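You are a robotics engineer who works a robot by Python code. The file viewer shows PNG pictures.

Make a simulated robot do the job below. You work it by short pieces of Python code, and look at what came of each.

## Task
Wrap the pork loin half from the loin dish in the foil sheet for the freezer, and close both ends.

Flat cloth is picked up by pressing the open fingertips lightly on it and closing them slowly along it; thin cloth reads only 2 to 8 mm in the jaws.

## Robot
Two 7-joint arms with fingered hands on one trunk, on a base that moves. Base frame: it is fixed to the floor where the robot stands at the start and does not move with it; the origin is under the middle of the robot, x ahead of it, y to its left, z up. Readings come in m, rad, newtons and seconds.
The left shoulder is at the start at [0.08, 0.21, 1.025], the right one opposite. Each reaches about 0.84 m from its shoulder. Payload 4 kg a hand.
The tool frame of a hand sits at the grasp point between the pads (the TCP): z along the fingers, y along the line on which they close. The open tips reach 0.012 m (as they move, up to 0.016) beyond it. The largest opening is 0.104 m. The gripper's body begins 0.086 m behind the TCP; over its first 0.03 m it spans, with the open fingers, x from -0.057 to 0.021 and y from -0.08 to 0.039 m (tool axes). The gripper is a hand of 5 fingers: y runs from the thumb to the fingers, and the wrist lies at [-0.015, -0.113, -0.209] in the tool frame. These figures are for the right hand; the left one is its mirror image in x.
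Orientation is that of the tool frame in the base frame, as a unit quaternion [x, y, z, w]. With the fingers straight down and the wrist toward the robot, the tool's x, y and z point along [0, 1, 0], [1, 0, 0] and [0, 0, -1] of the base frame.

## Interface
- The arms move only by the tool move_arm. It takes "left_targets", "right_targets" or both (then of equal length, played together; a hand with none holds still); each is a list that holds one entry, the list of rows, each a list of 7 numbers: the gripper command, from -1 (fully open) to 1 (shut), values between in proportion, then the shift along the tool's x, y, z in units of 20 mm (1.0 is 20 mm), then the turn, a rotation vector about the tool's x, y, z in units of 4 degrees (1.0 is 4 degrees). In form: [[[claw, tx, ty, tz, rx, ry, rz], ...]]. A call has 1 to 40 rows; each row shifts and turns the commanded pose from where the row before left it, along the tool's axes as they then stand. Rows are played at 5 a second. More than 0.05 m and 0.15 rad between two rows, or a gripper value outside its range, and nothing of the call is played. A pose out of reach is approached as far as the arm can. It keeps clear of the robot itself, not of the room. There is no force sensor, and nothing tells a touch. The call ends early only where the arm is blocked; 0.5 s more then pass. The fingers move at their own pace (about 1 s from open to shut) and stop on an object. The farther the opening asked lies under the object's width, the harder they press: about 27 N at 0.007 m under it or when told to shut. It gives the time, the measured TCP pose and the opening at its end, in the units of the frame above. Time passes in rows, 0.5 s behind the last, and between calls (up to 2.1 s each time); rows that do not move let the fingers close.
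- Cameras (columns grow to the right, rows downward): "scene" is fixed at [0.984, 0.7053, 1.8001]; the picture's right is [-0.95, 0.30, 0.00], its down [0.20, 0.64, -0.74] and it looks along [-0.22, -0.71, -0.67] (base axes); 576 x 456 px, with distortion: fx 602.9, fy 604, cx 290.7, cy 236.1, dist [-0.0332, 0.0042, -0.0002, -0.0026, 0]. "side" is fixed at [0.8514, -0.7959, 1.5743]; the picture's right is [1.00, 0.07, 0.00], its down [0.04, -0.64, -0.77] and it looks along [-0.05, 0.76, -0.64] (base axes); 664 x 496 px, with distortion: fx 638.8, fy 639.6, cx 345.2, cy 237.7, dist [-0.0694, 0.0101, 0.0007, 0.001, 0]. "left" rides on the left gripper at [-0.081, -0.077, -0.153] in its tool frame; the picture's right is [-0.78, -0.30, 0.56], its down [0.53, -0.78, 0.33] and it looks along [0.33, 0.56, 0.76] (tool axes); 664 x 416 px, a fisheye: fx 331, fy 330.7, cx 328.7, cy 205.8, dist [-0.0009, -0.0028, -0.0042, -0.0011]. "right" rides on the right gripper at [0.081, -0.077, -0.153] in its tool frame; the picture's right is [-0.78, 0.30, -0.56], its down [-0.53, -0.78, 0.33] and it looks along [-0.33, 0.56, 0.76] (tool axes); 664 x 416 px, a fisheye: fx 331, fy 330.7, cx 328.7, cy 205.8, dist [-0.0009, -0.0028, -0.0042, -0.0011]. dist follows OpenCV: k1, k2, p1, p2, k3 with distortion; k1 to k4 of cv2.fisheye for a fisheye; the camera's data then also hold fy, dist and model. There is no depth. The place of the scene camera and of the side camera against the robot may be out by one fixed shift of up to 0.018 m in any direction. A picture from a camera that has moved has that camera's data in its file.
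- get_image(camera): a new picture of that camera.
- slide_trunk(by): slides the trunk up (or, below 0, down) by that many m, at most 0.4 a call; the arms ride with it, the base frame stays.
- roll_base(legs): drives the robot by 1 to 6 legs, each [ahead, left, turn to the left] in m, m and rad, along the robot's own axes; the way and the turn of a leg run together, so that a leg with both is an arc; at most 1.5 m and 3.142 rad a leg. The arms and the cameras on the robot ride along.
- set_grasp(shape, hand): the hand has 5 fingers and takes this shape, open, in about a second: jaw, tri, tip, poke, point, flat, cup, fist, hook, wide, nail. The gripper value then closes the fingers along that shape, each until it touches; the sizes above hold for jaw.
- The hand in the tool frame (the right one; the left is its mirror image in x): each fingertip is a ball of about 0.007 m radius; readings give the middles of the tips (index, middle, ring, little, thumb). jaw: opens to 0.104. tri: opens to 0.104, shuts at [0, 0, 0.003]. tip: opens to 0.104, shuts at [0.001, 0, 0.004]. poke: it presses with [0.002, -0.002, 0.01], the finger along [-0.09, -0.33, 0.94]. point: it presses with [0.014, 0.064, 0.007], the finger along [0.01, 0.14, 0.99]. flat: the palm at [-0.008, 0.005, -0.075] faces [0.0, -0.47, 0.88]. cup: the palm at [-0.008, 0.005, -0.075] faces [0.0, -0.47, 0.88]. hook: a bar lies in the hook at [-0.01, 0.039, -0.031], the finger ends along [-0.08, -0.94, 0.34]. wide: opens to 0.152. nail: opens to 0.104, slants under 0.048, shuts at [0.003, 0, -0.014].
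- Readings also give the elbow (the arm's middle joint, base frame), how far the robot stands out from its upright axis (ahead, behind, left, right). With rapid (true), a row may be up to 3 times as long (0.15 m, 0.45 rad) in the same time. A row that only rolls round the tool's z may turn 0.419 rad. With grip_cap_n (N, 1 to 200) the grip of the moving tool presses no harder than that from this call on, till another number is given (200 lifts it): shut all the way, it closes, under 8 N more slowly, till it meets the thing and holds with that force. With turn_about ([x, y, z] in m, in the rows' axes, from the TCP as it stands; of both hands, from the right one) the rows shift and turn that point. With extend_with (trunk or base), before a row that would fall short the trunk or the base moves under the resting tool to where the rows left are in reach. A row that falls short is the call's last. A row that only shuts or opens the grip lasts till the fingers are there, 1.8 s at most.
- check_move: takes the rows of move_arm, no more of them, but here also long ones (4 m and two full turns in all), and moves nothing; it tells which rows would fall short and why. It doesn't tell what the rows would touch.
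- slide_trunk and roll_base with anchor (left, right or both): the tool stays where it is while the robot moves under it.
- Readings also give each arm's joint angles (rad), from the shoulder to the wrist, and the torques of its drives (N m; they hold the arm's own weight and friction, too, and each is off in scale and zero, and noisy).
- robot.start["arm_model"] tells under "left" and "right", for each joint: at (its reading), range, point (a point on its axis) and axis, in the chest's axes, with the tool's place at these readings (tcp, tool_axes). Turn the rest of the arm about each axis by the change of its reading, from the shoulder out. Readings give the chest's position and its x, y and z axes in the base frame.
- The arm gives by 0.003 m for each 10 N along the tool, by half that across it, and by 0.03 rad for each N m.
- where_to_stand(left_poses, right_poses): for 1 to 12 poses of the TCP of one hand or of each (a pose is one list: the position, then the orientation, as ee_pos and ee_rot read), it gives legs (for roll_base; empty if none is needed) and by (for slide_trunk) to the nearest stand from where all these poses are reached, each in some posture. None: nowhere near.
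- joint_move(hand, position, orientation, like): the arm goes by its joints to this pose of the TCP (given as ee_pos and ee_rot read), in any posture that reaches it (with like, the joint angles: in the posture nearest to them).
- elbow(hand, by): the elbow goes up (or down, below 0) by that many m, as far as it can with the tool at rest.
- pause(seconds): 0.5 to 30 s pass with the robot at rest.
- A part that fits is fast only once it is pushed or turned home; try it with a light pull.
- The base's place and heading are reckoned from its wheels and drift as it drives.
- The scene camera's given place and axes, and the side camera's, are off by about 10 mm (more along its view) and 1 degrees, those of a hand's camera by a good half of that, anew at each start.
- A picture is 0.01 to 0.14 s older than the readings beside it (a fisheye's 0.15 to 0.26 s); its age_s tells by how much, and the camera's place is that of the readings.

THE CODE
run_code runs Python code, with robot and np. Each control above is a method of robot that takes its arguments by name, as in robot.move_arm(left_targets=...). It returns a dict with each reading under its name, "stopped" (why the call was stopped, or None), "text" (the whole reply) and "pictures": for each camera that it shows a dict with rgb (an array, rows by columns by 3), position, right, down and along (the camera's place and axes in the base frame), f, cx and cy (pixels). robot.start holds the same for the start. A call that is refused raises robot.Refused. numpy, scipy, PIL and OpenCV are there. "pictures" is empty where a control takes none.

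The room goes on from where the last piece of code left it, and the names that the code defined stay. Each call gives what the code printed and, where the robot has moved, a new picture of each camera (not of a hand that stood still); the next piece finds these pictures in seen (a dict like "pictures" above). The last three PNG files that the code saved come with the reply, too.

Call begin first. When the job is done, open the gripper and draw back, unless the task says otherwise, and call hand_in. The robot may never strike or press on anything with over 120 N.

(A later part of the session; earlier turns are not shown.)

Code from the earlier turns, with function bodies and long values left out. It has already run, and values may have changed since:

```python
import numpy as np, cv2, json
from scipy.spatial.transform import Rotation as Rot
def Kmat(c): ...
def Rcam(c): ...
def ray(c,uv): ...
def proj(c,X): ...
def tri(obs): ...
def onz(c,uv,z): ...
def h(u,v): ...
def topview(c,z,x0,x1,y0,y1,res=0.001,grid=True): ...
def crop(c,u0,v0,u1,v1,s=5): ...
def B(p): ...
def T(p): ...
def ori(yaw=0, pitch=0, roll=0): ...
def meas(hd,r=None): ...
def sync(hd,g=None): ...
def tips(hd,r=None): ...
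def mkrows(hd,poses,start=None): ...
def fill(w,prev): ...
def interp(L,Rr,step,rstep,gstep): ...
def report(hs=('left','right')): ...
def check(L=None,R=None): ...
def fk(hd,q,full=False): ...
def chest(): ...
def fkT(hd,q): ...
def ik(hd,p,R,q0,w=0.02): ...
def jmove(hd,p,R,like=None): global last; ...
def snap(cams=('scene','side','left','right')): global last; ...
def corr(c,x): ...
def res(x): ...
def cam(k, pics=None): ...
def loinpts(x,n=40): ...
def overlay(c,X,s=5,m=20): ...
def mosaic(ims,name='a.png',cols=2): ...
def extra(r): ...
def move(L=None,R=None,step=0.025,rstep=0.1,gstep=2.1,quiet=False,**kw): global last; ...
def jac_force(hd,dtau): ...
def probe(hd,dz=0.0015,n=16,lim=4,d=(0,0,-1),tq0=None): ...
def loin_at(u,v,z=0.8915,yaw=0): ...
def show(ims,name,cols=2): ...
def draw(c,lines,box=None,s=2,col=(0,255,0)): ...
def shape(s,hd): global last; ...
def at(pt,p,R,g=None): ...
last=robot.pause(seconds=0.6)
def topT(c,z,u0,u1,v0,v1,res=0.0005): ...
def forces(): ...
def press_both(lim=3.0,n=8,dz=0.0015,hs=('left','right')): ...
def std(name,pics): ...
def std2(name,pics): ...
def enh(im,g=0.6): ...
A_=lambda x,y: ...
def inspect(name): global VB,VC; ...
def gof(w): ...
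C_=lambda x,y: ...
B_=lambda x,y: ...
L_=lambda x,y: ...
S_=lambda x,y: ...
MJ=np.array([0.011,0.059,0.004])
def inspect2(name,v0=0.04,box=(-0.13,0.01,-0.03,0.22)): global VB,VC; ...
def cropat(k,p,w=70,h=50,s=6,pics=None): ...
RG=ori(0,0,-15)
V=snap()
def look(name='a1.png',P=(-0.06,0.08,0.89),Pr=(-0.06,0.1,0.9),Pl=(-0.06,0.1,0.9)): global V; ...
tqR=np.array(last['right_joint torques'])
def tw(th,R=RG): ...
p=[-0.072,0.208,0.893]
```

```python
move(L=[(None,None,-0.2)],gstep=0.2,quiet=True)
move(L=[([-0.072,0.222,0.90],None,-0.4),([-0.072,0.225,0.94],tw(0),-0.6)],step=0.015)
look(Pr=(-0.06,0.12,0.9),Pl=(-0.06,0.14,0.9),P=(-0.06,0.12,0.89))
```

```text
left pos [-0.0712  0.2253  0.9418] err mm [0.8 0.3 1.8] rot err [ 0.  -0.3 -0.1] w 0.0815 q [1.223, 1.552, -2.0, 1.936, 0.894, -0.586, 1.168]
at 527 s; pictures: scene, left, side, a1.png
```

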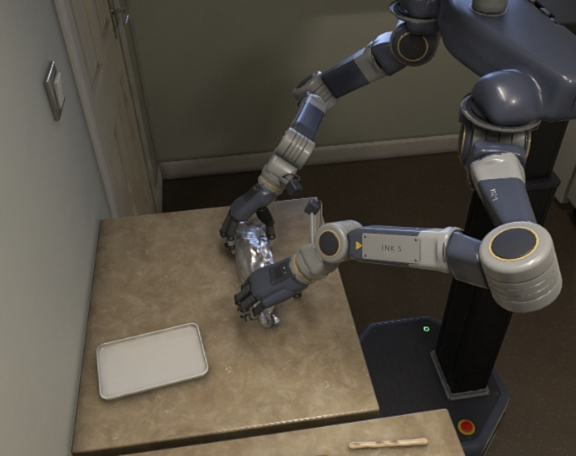

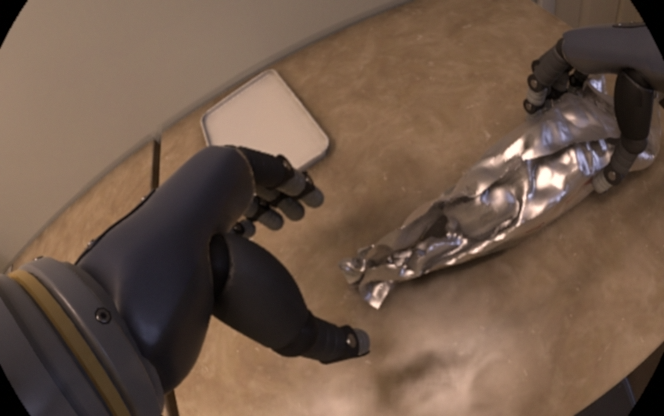

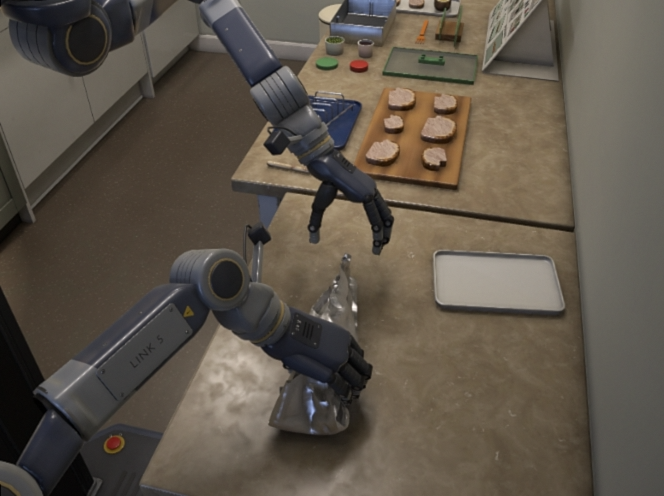

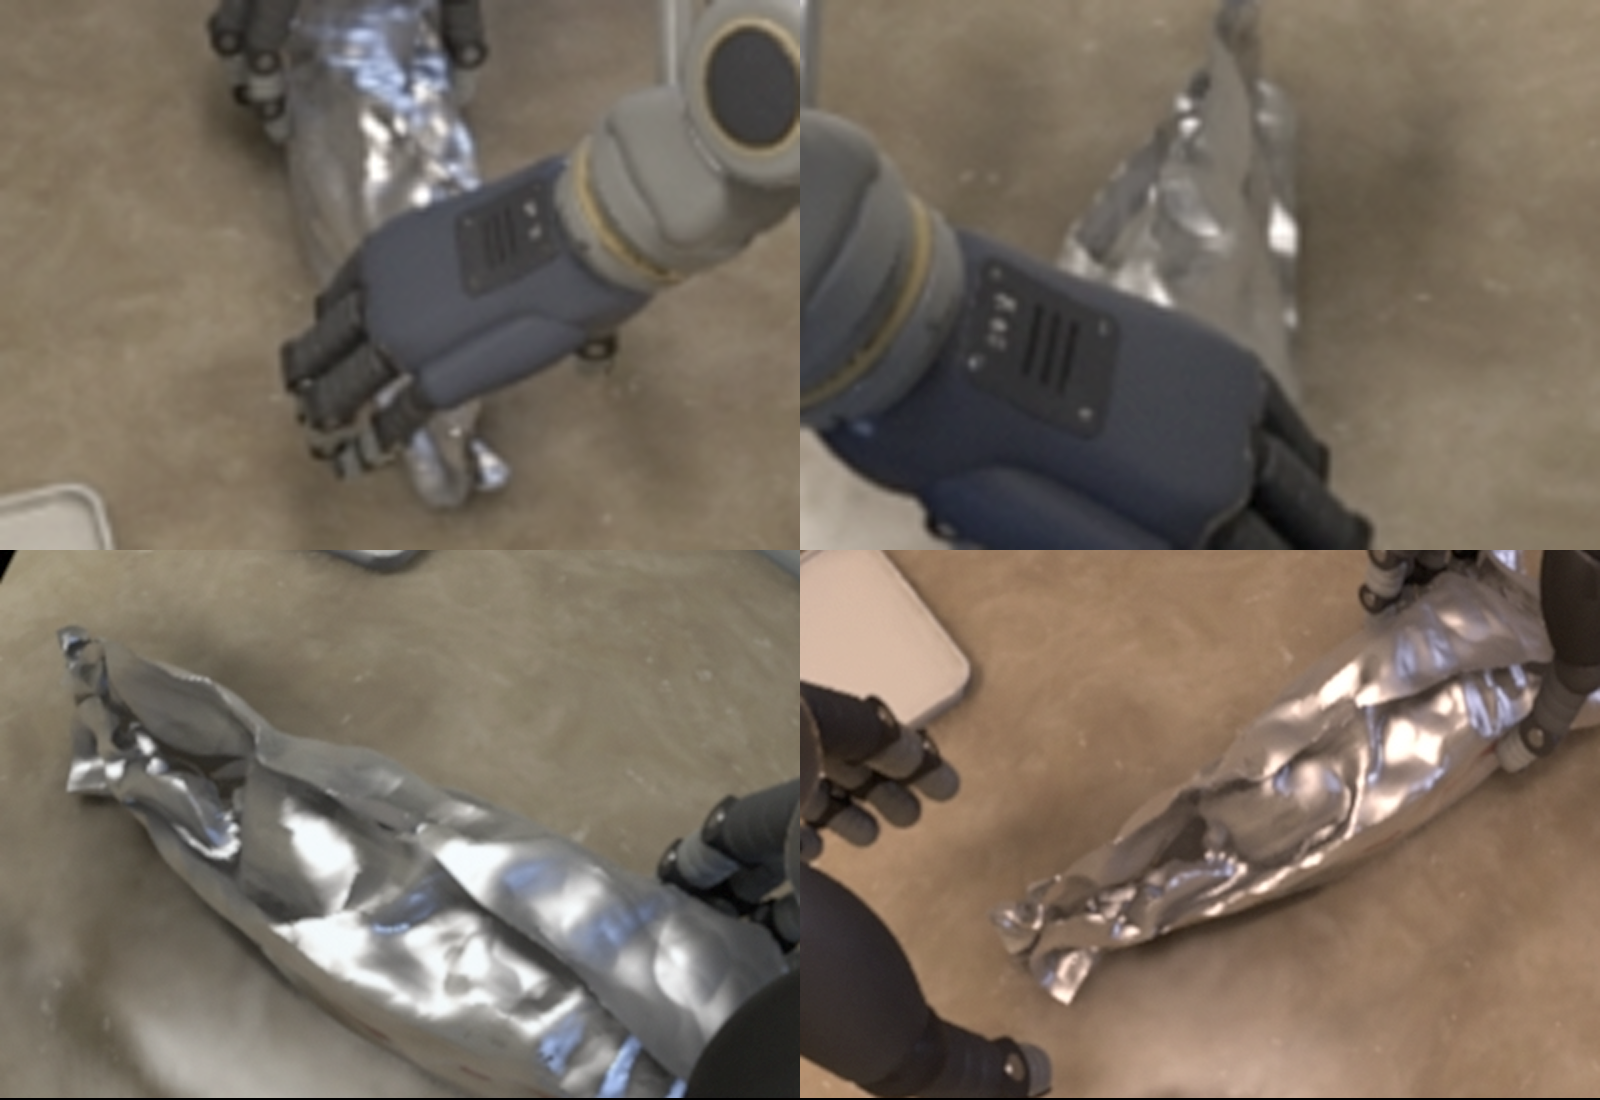

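```python
cr,cl,cs,cc=cam('right',V),cam('left',V),cam('side',V),cam('scene',V)
show([enh(topT(c,0.905,-0.12,-0.0,0.0,0.26,0.00022),.75) for c in (cr,cl)],'a2.png',1)
print(cr['position'],cl['position'])
```

```text
[-0.1308  0.0542  1.0633] [-0.15    0.1807  1.1171]
at 527 s; pictures: a2.png
```

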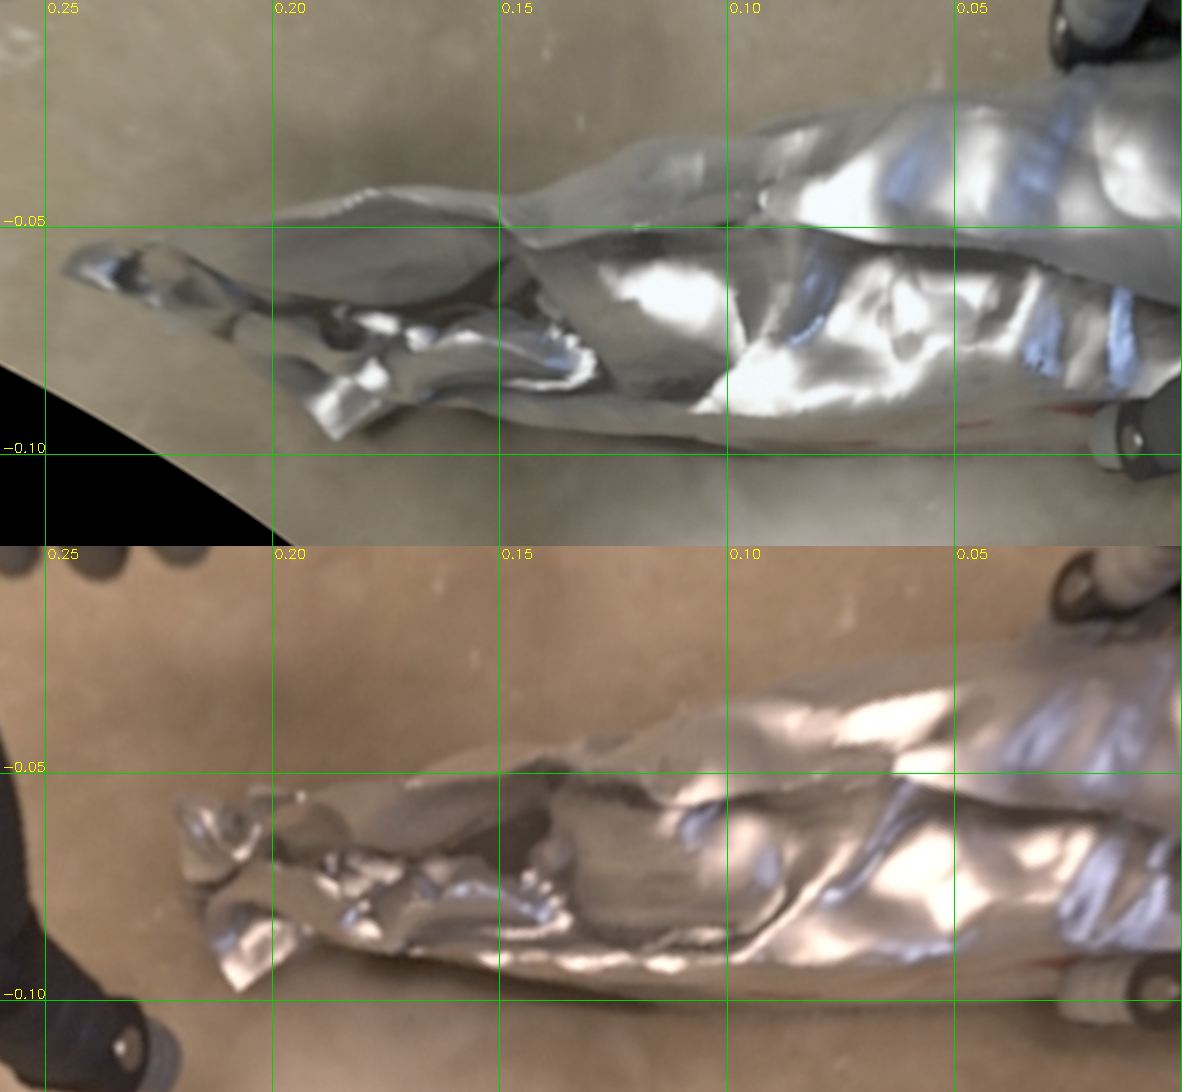

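```python
RH3=ori(5,0,22)
move(R=[(None,None,-0.9)],gstep=0.3,quiet=True)
move(R=[([-0.052,0.004,0.896],RH3,-0.9)],step=0.005,rstep=0.06,quiet=True)
move(R=[(None,None,-0.3),(None,None,0.0),(None,None,0.2),(None,None,0.2)],gstep=0.1,grip_cap_n=10)
print(tips('right'))
RS=ori(0,0,-24)
W=[at(MJ,[-0.005,0.17,0.96],RS,-1),at(MJ,[-0.005,0.092,0.95],RS,-1),at(MJ,[-0.005,0.092,0.885],RS,-1),at(MJ,[-0.04,0.092,0.915],RS,-1),at(MJ,[-0.09,0.092,0.915],RS,-1)]
check(L=W)
move(L=W[:2],step=0.015)
look(Pr=(-0.06,0.09,0.9),Pl=(-0.06,0.09,0.9),P=(-0.06,0.09,0.89))
```

```text
right pos [-0.0538  0.005   0.8975] err mm [-1.8  1.   1.5] rot err [-0.1  0.3 -0.1] w 0.0649 q [0.654, 0.805, -1.566, 1.717, 0.443, -1.028, 1.15]
[[-0.0136  0.016   0.8959]
 [-0.0137 -0.0005  0.8889]
 [-0.0168 -0.0172  0.8867]
 [-0.0136 -0.0353  0.8922]
 [-0.0922  0.0028  0.8946]]
every row is in reach
left fingertips at the last pose, as now bent (base frame): [[0.75, -0.184, 0.924], [0.754, -0.169, 0.918], [0.756, -0.152, 0.914], [0.756, -0.133, 0.921], [0.655, -0.164, 0.922]]
left pos [-0.0644  0.0834  0.9613] err mm [-0.4 -0.2  3.2] rot err [-0.2 -0.3  0.1] w 0.0962 q [0.916, 1.361, -1.834, 1.962, 0.714, -0.831, 1.494]
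at 536 s; pictures: scene, right, left, side, a1.png
```

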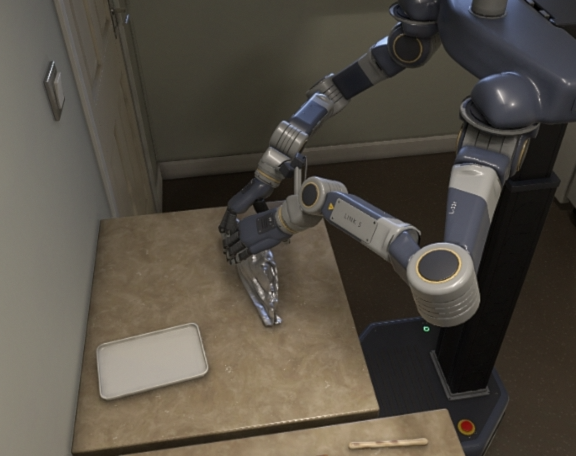

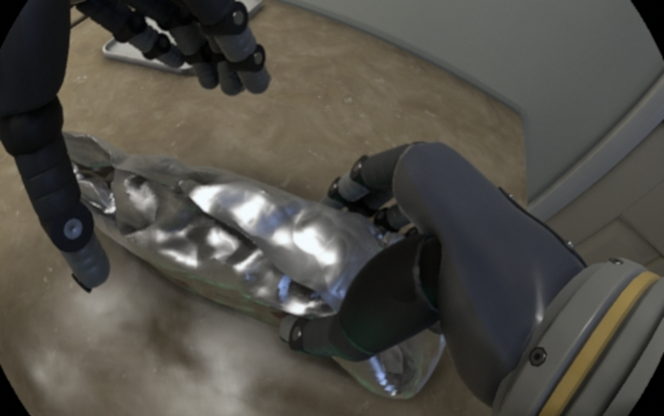

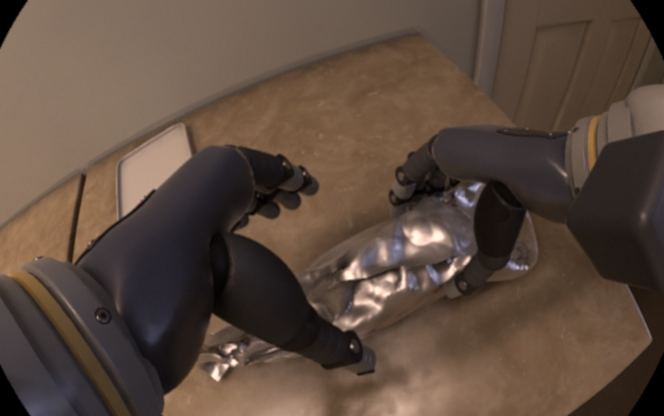

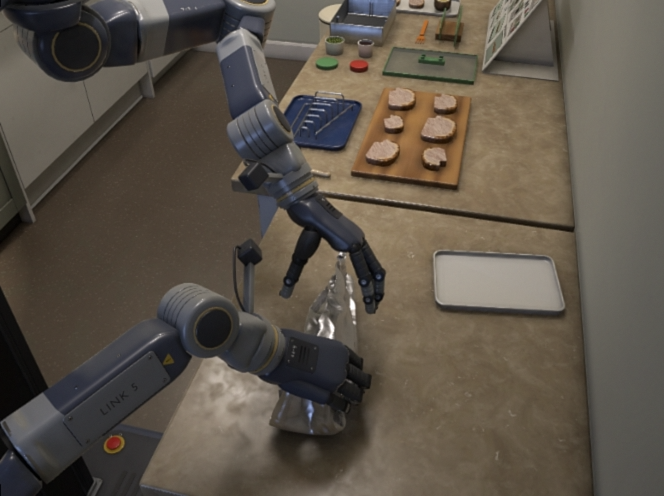

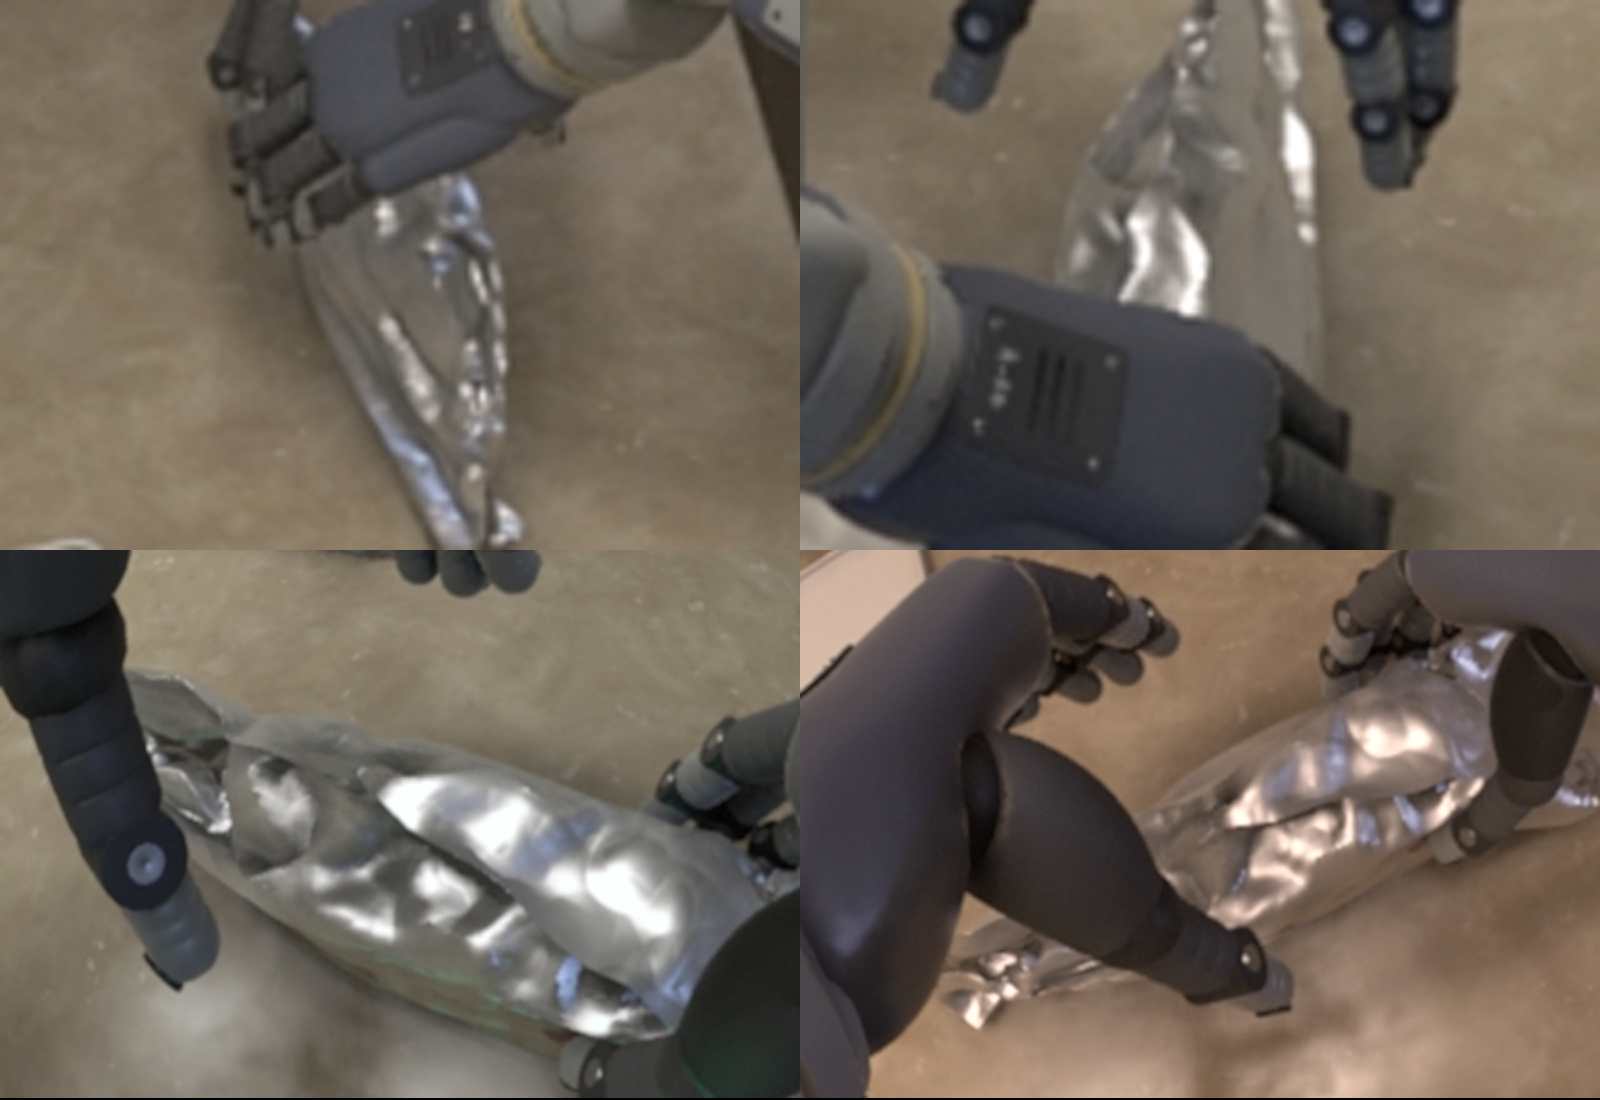

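```python
IXL=np.array([-0.006,0.059,0.003])
def cont(phi,uc=-0.060,zc=0.888,a=0.032,b=0.028,off=0.009,n=2.4):
    c,s=np.cos(np.radians(phi)),np.sin(np.radians(phi))
    r=((abs(c)/(a+off))**n+(abs(s)/(b+off))**n)**(-1/n)
    return uc+r*c, zc+r*s
move(L=[at(IXL,[-0.004,0.078,0.92],RS,-1),at(IXL,[-0.006,0.078,0.890],RS,-1)],step=0.012,quiet=True)
move(L=[at(IXL,[-0.010,0.078,0.890],RS,-1)],step=0.012,quiet=True)
tqL=np.array(last['left_joint torques']); tqR=np.array(last['right_joint torques'])
def FF():
    return jac_force('left',np.array(last['left_joint torques'])-tqL), jac_force('right',np.array(last['right_joint torques'])-tqR)
for u in (-0.015,-0.018,-0.021,-0.024,-0.027):
    move(L=[at(IXL,[u,0.078,0.890],RS,-1)],quiet=True)
    a,b=FF(); print(tips('left')[0],np.round(a,1),np.round(b,1))
    if a[0]>2.0: break
print(tips('left'))
look(Pr=(-0.06,0.09,0.9),Pl=(-0.06,0.09,0.9),P=(-0.06,0.09,0.89))
```

```text
[-0.015   0.0774  0.8942] [-1.2  0.9  0.4] [ 0.3  0.8 -0.1]
[-0.0182  0.0773  0.8927] [-0.3  0.5  0.1] [ 0.   0.5 -0.7]
[-0.0211  0.0777  0.8926] [-0.2  0.1  0.6] [-0.   0.3 -0.7]
[-0.0241  0.0793  0.8938] [0.5 0.4 0.4] [ 0.5  1.4 -1.3]
[-0.0242  0.0785  0.8934] [ 2.2  0.1 -0.3] [ 1.2  2.4 -1.4]
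[[-0.0242  0.0785  0.8934]
 [-0.0266  0.0926  0.885 ]
 [-0.0253  0.1093  0.8814]
 [-0.0302  0.1301  0.8921]
 [-0.1438  0.0839  0.8922]]
at 543 s; pictures: scene, left, side, a1.png
```

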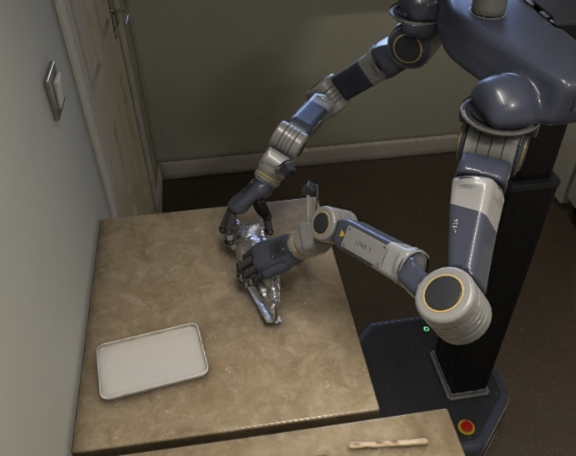

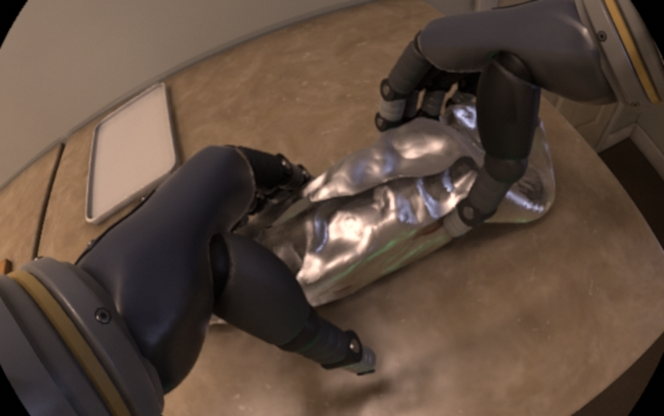

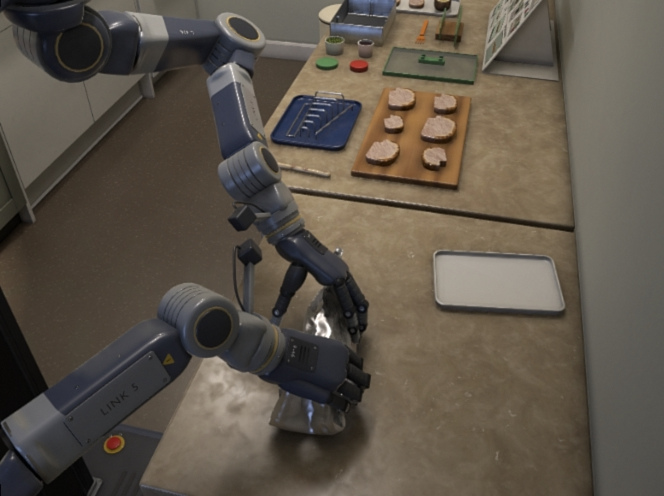

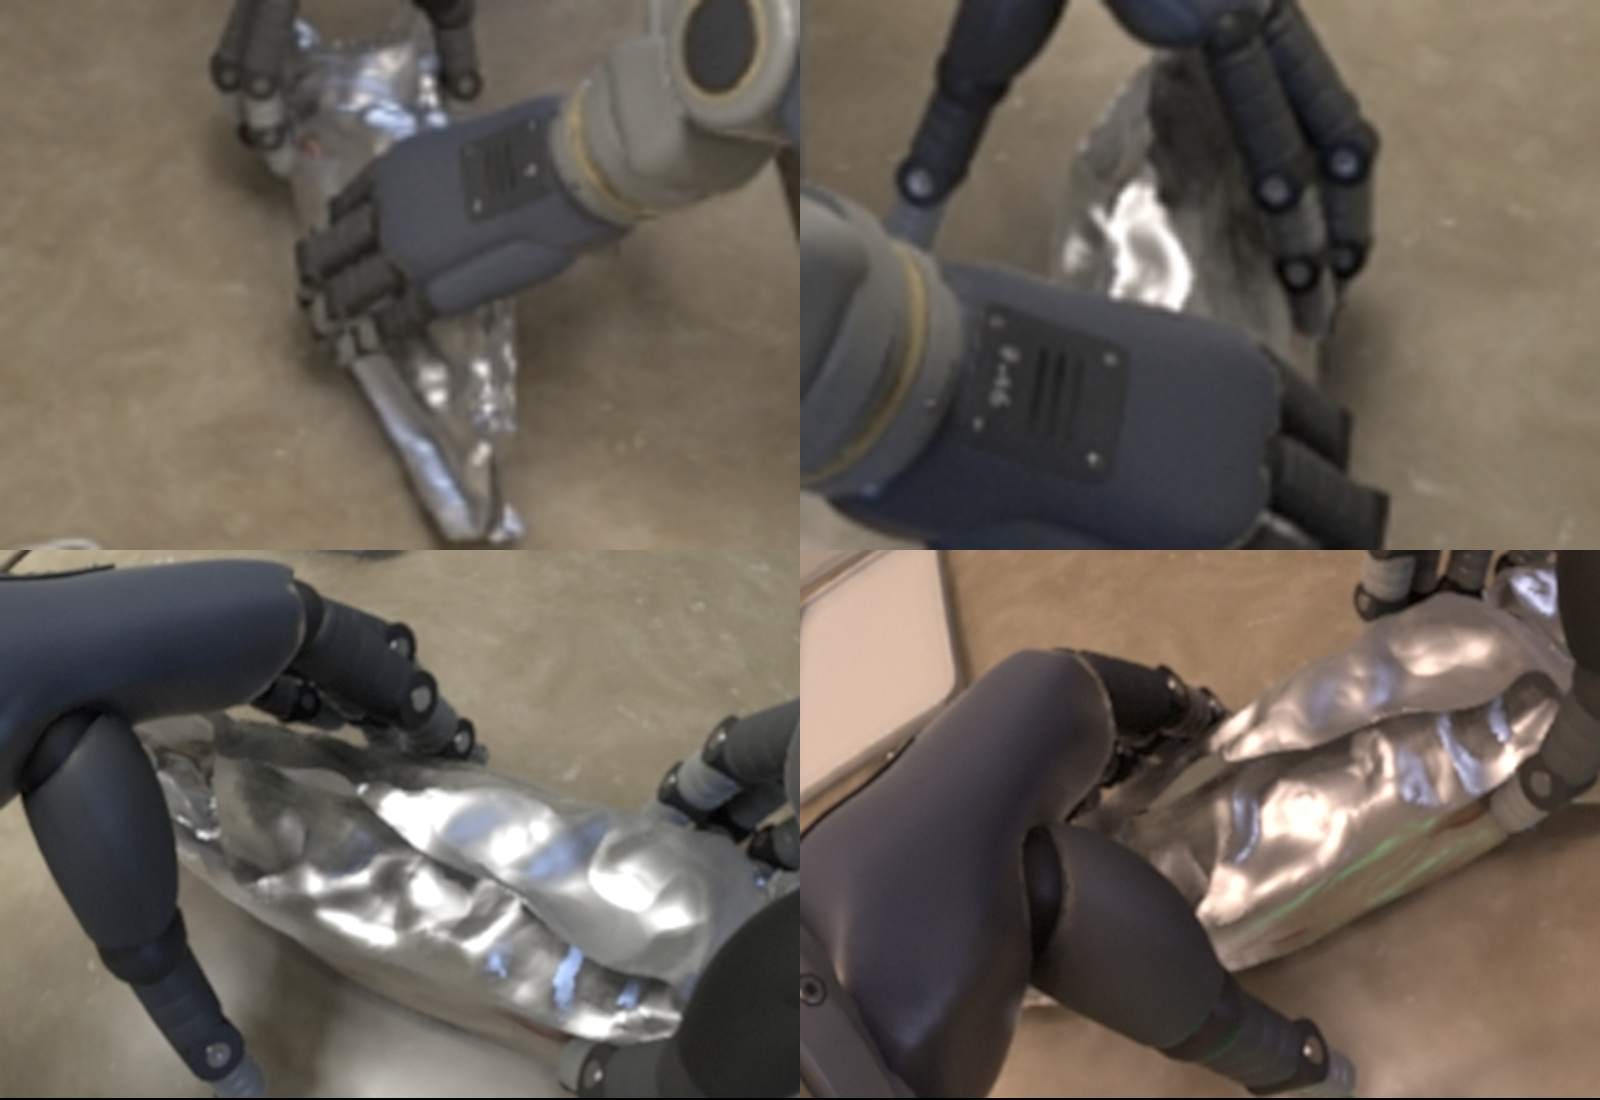

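```python
def wipe(pt,R,v,phis,uc,off=0.009,hd='left',zc=0.888,a=0.032,b=0.028,omin=0.004,omax=0.02,dz=-0.003,hi=3.0,lo=1.2):
    for ph in phis:
        u,z=cont(ph,uc=uc,zc=zc,a=a,b=b,off=off)
        move(**{'L' if hd=='left' else 'R':[at(pt,[u,v,z+dz],R,-1)]},quiet=True,step=0.006)
        F=FF()[0 if hd=='left' else 1]
        n=np.array([np.cos(np.radians(ph)),0,np.sin(np.radians(ph))])
        Fn=F@n
        print(ph,round(off,4),tips(hd)[0],np.round(F,1),'Fn %.1f'%Fn)
        if np.linalg.norm(F)>hi+1.5: off=min(omax,off+0.0025)
        elif Fn>hi: off=min(omax,off+0.0015)
        elif Fn<lo: off=max(omin,off-0.001)
    return off
off=wipe(IXL,RS,0.078,range(15,76,10),-0.064,off=0.008)
look(Pr=(-0.06,0.09,0.9),Pl=(-0.06,0.09,0.9),P=(-0.06,0.09,0.89))
```

```text
15 0.008 [-0.0331  0.078   0.8966] [ 1.7  0.1 -1. ] Fn 1.4
25 0.008 [-0.0355  0.0786  0.903 ] [ 1.7  0.1 -0.2] Fn 1.5
35 0.008 [-0.0398  0.0768  0.9089] [-0.1  0.3  1.1] Fn 0.5
45 0.007 [-0.0428  0.0787  0.9139] [ 1.9 -0.6 -0.1] Fn 1.3
55 0.007 [-0.0422  0.077   0.9184] [-1.6  2.2  2.2] Fn 0.9
65 0.006 [-0.0486  0.078   0.9207] [0.2 1.8 3.6] Fn 3.4
75 0.0075 [-0.0521  0.0789  0.923 ] [3.2 0.8 2.4] Fn 3.2
at 551 s; pictures: scene, left, side, a1.png
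```

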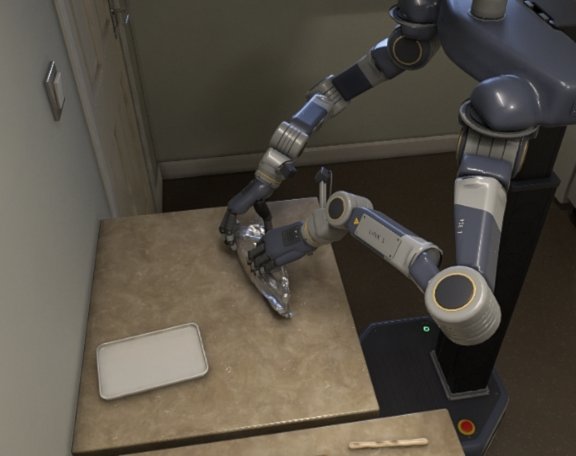

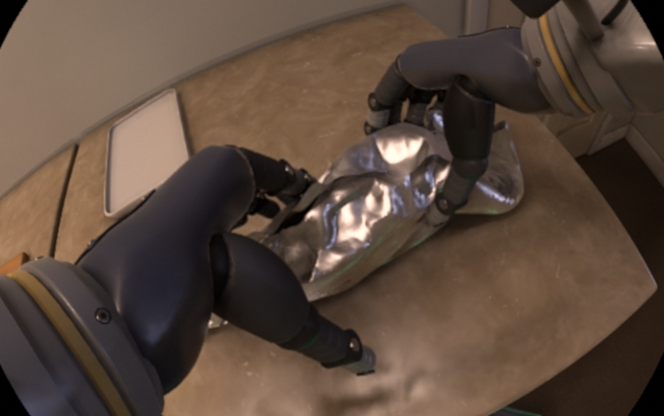

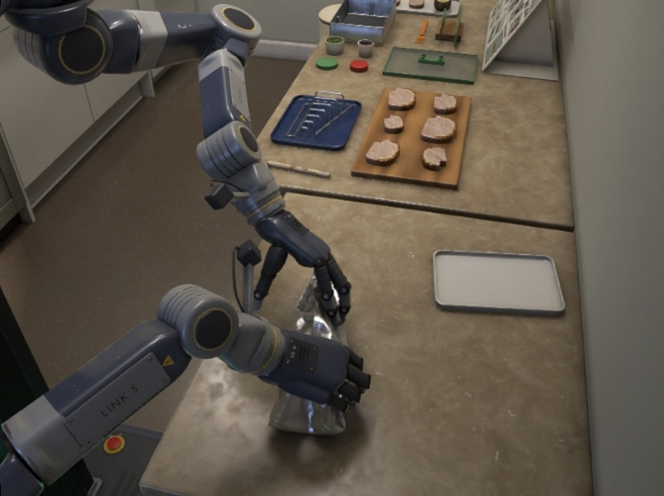

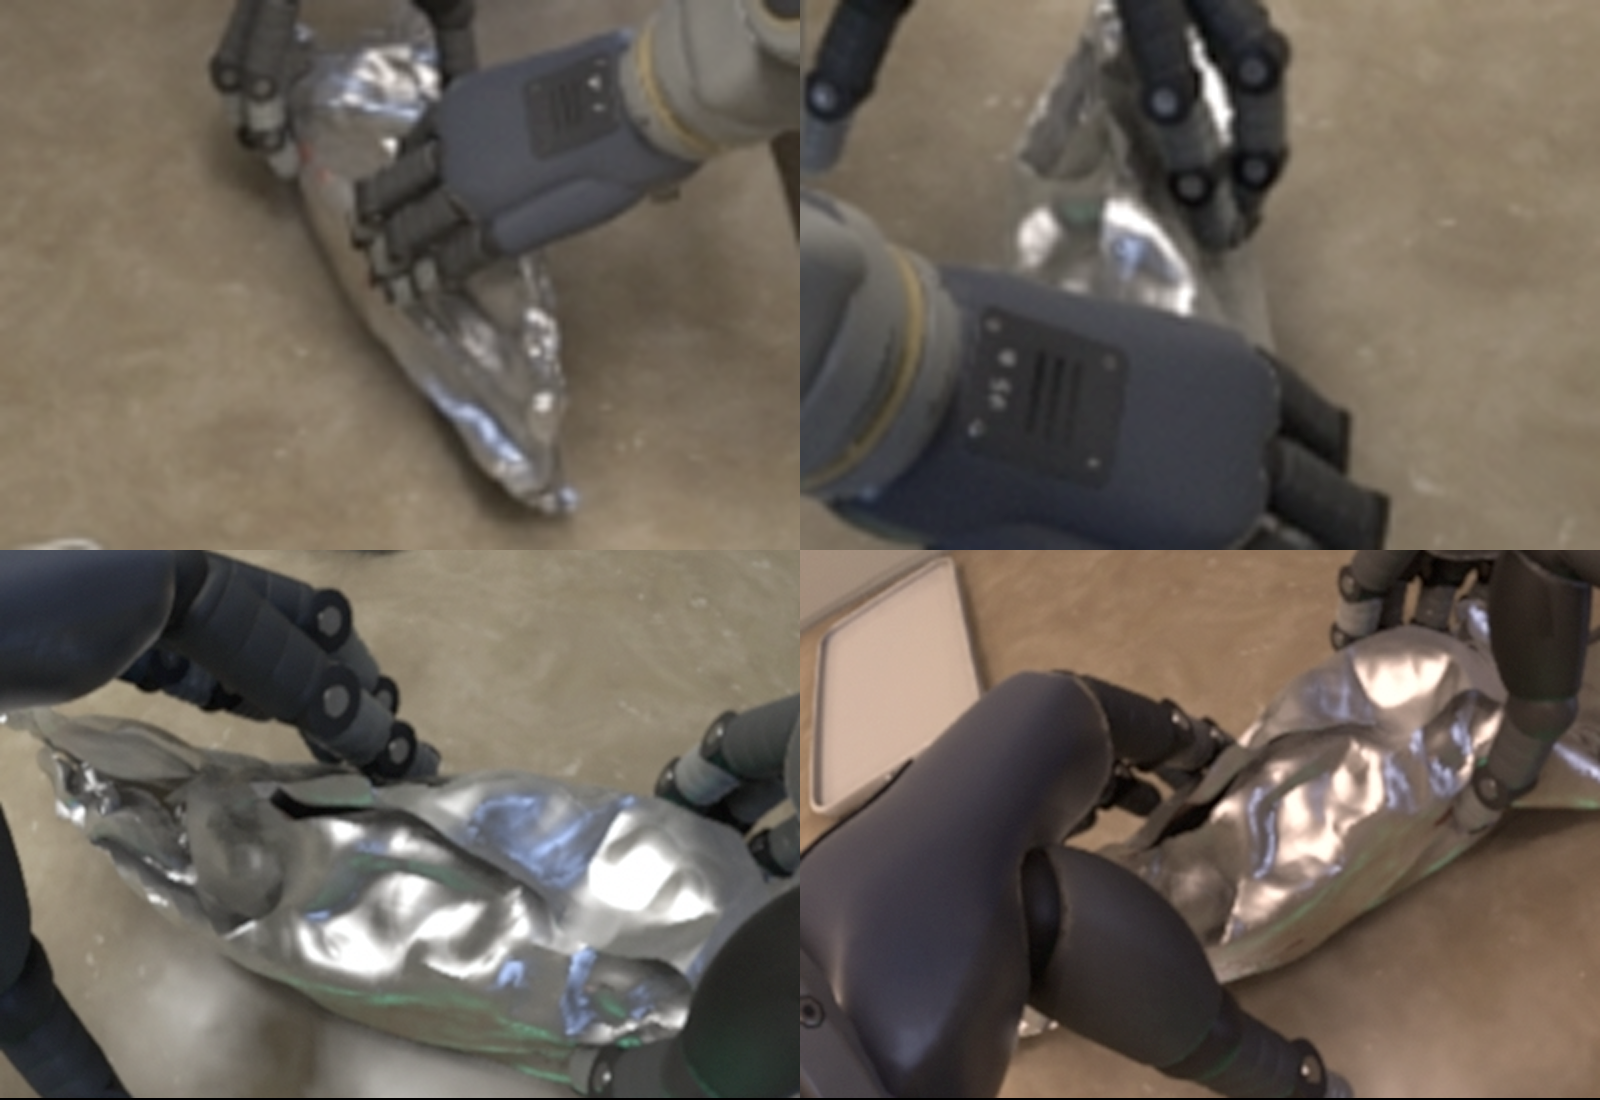

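```python
move(L=[at(IXL,[-0.045,0.080,0.935],RS,-1),at(IXL,[-0.03,0.10,0.97],RS,-1),([-0.03,0.17,0.97],ori(0,0,-10),-1)],step=0.015)
look(Pr=(-0.07,0.09,0.9),Pl=(-0.07,0.09,0.9),P=(-0.06,0.09,0.89))
cr,cl,cs,cc=cam('right',V),cam('left',V),cam('side',V),cam('scene',V)
show([enh(topT(c,0.92,-0.14,-0.0,-0.04,0.24,0.00025),.75) for c in (cr,cl)],'a2.png',1)
print(cr['position'],cl['position'])
```

```text
left pos [-0.0299  0.1698  0.9747] err mm [ 0.1 -0.2  4.7] rot err [-0.3 -0.1 -0.1] w 0.1035 q [0.955, 1.599, -1.838, 1.873, 0.96, -0.84, 1.253]
[-0.1264  0.012   1.0705] [-0.1071  0.1129  1.1451]
at 554 s; pictures: scene, left, side, a1.png, a2.png
```

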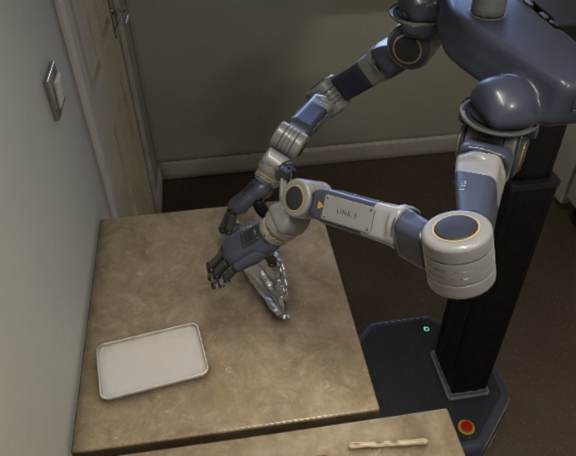

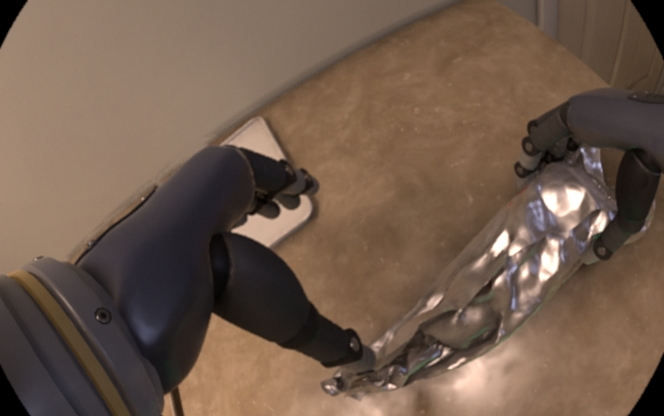

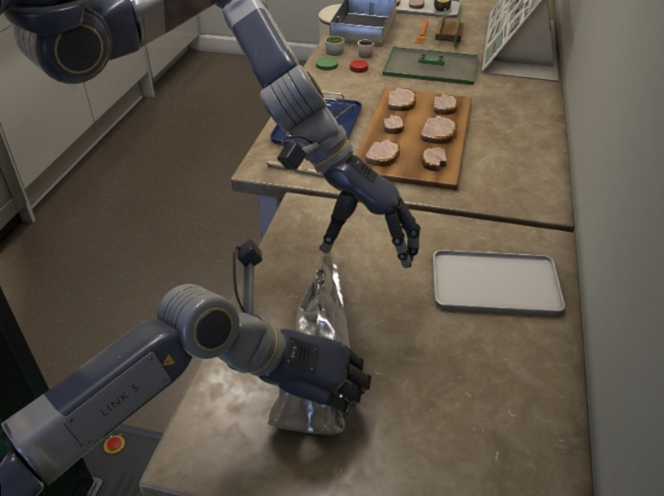

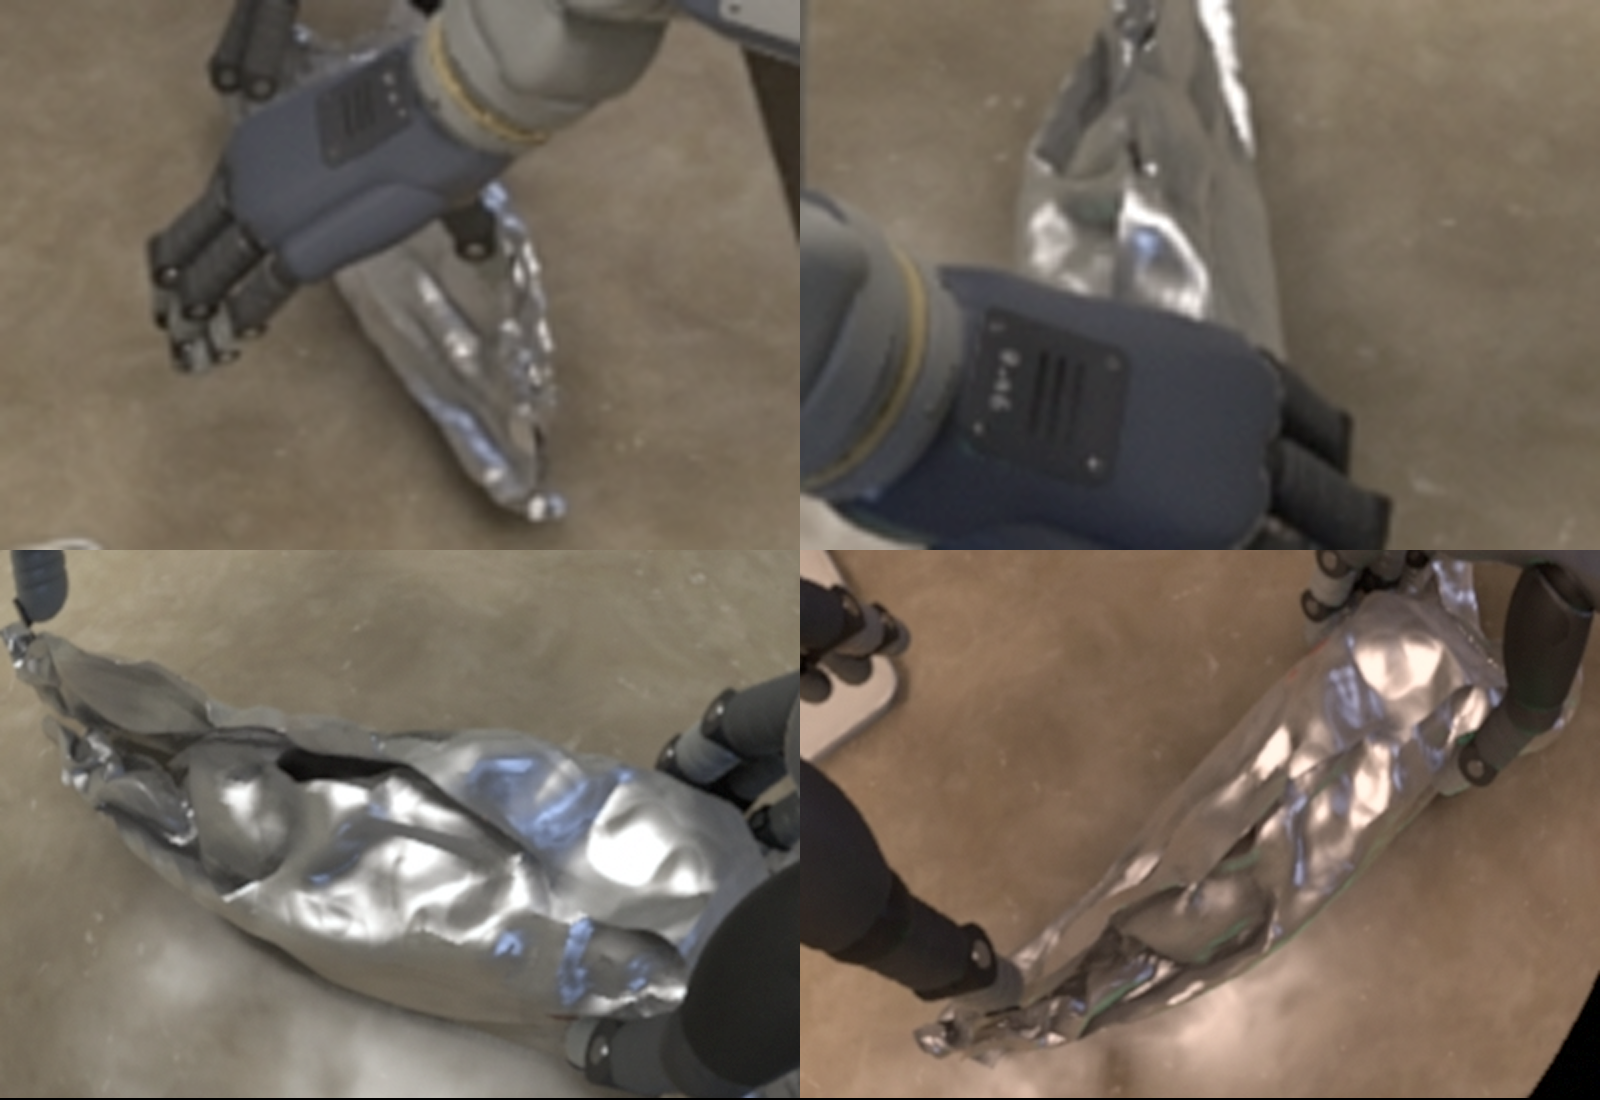

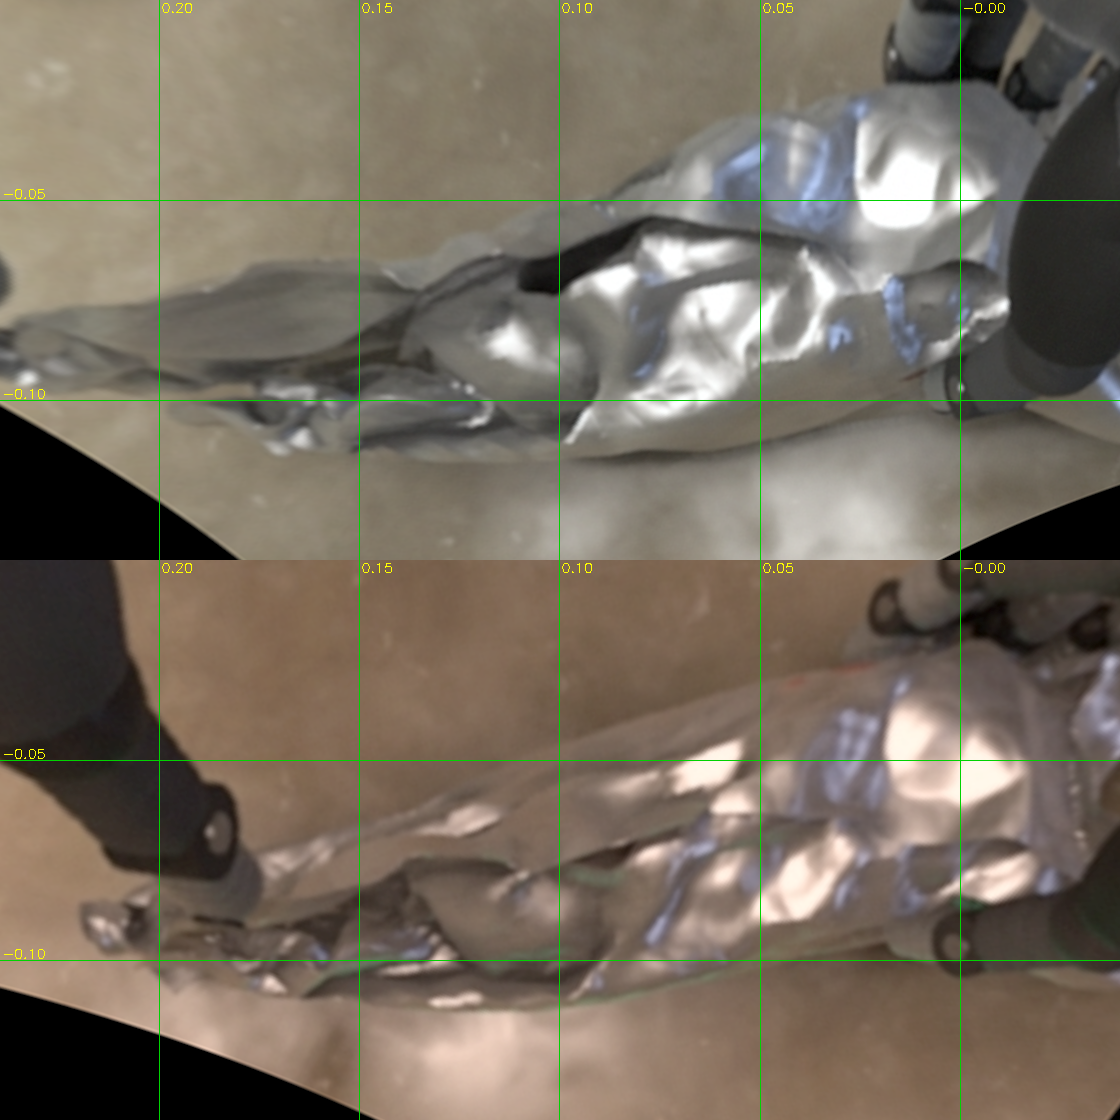

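```python
RG2=ori(10,0,-12)
move(L=[([-0.083,0.134,0.96],RG2,-0.7),([-0.083,0.134,0.904],RG2,-0.7)],step=0.012)
look(Pr=(-0.08,0.10,0.9),Pl=(-0.08,0.10,0.9),P=(-0.07,0.11,0.89),name='a0.png')
move(L=[(None,None,0.3)],gstep=0.1,grip_cap_n=8)
look(Pr=(-0.08,0.10,0.9),Pl=(-0.08,0.10,0.9),P=(-0.07,0.11,0.89))
```

```text
left pos [-0.0831  0.1328  0.9046] err mm [-0.1 -1.2  0.6] rot err [-0.1 -0.1  0.1] w 0.0908 q [0.887, 1.337, -2.009, 1.991, 0.463, -1.07, 1.74]
left pos [-0.0821  0.1335  0.9056] err mm [ 0.9 -0.5  1.6] rot err [-0.1 -0.1  0.1] w 0.0313 q [0.888, 1.339, -2.007, 1.993, 0.464, -1.07, 1.74]
at 562 s; pictures: scene, left, side, a0.png, a1.png
```

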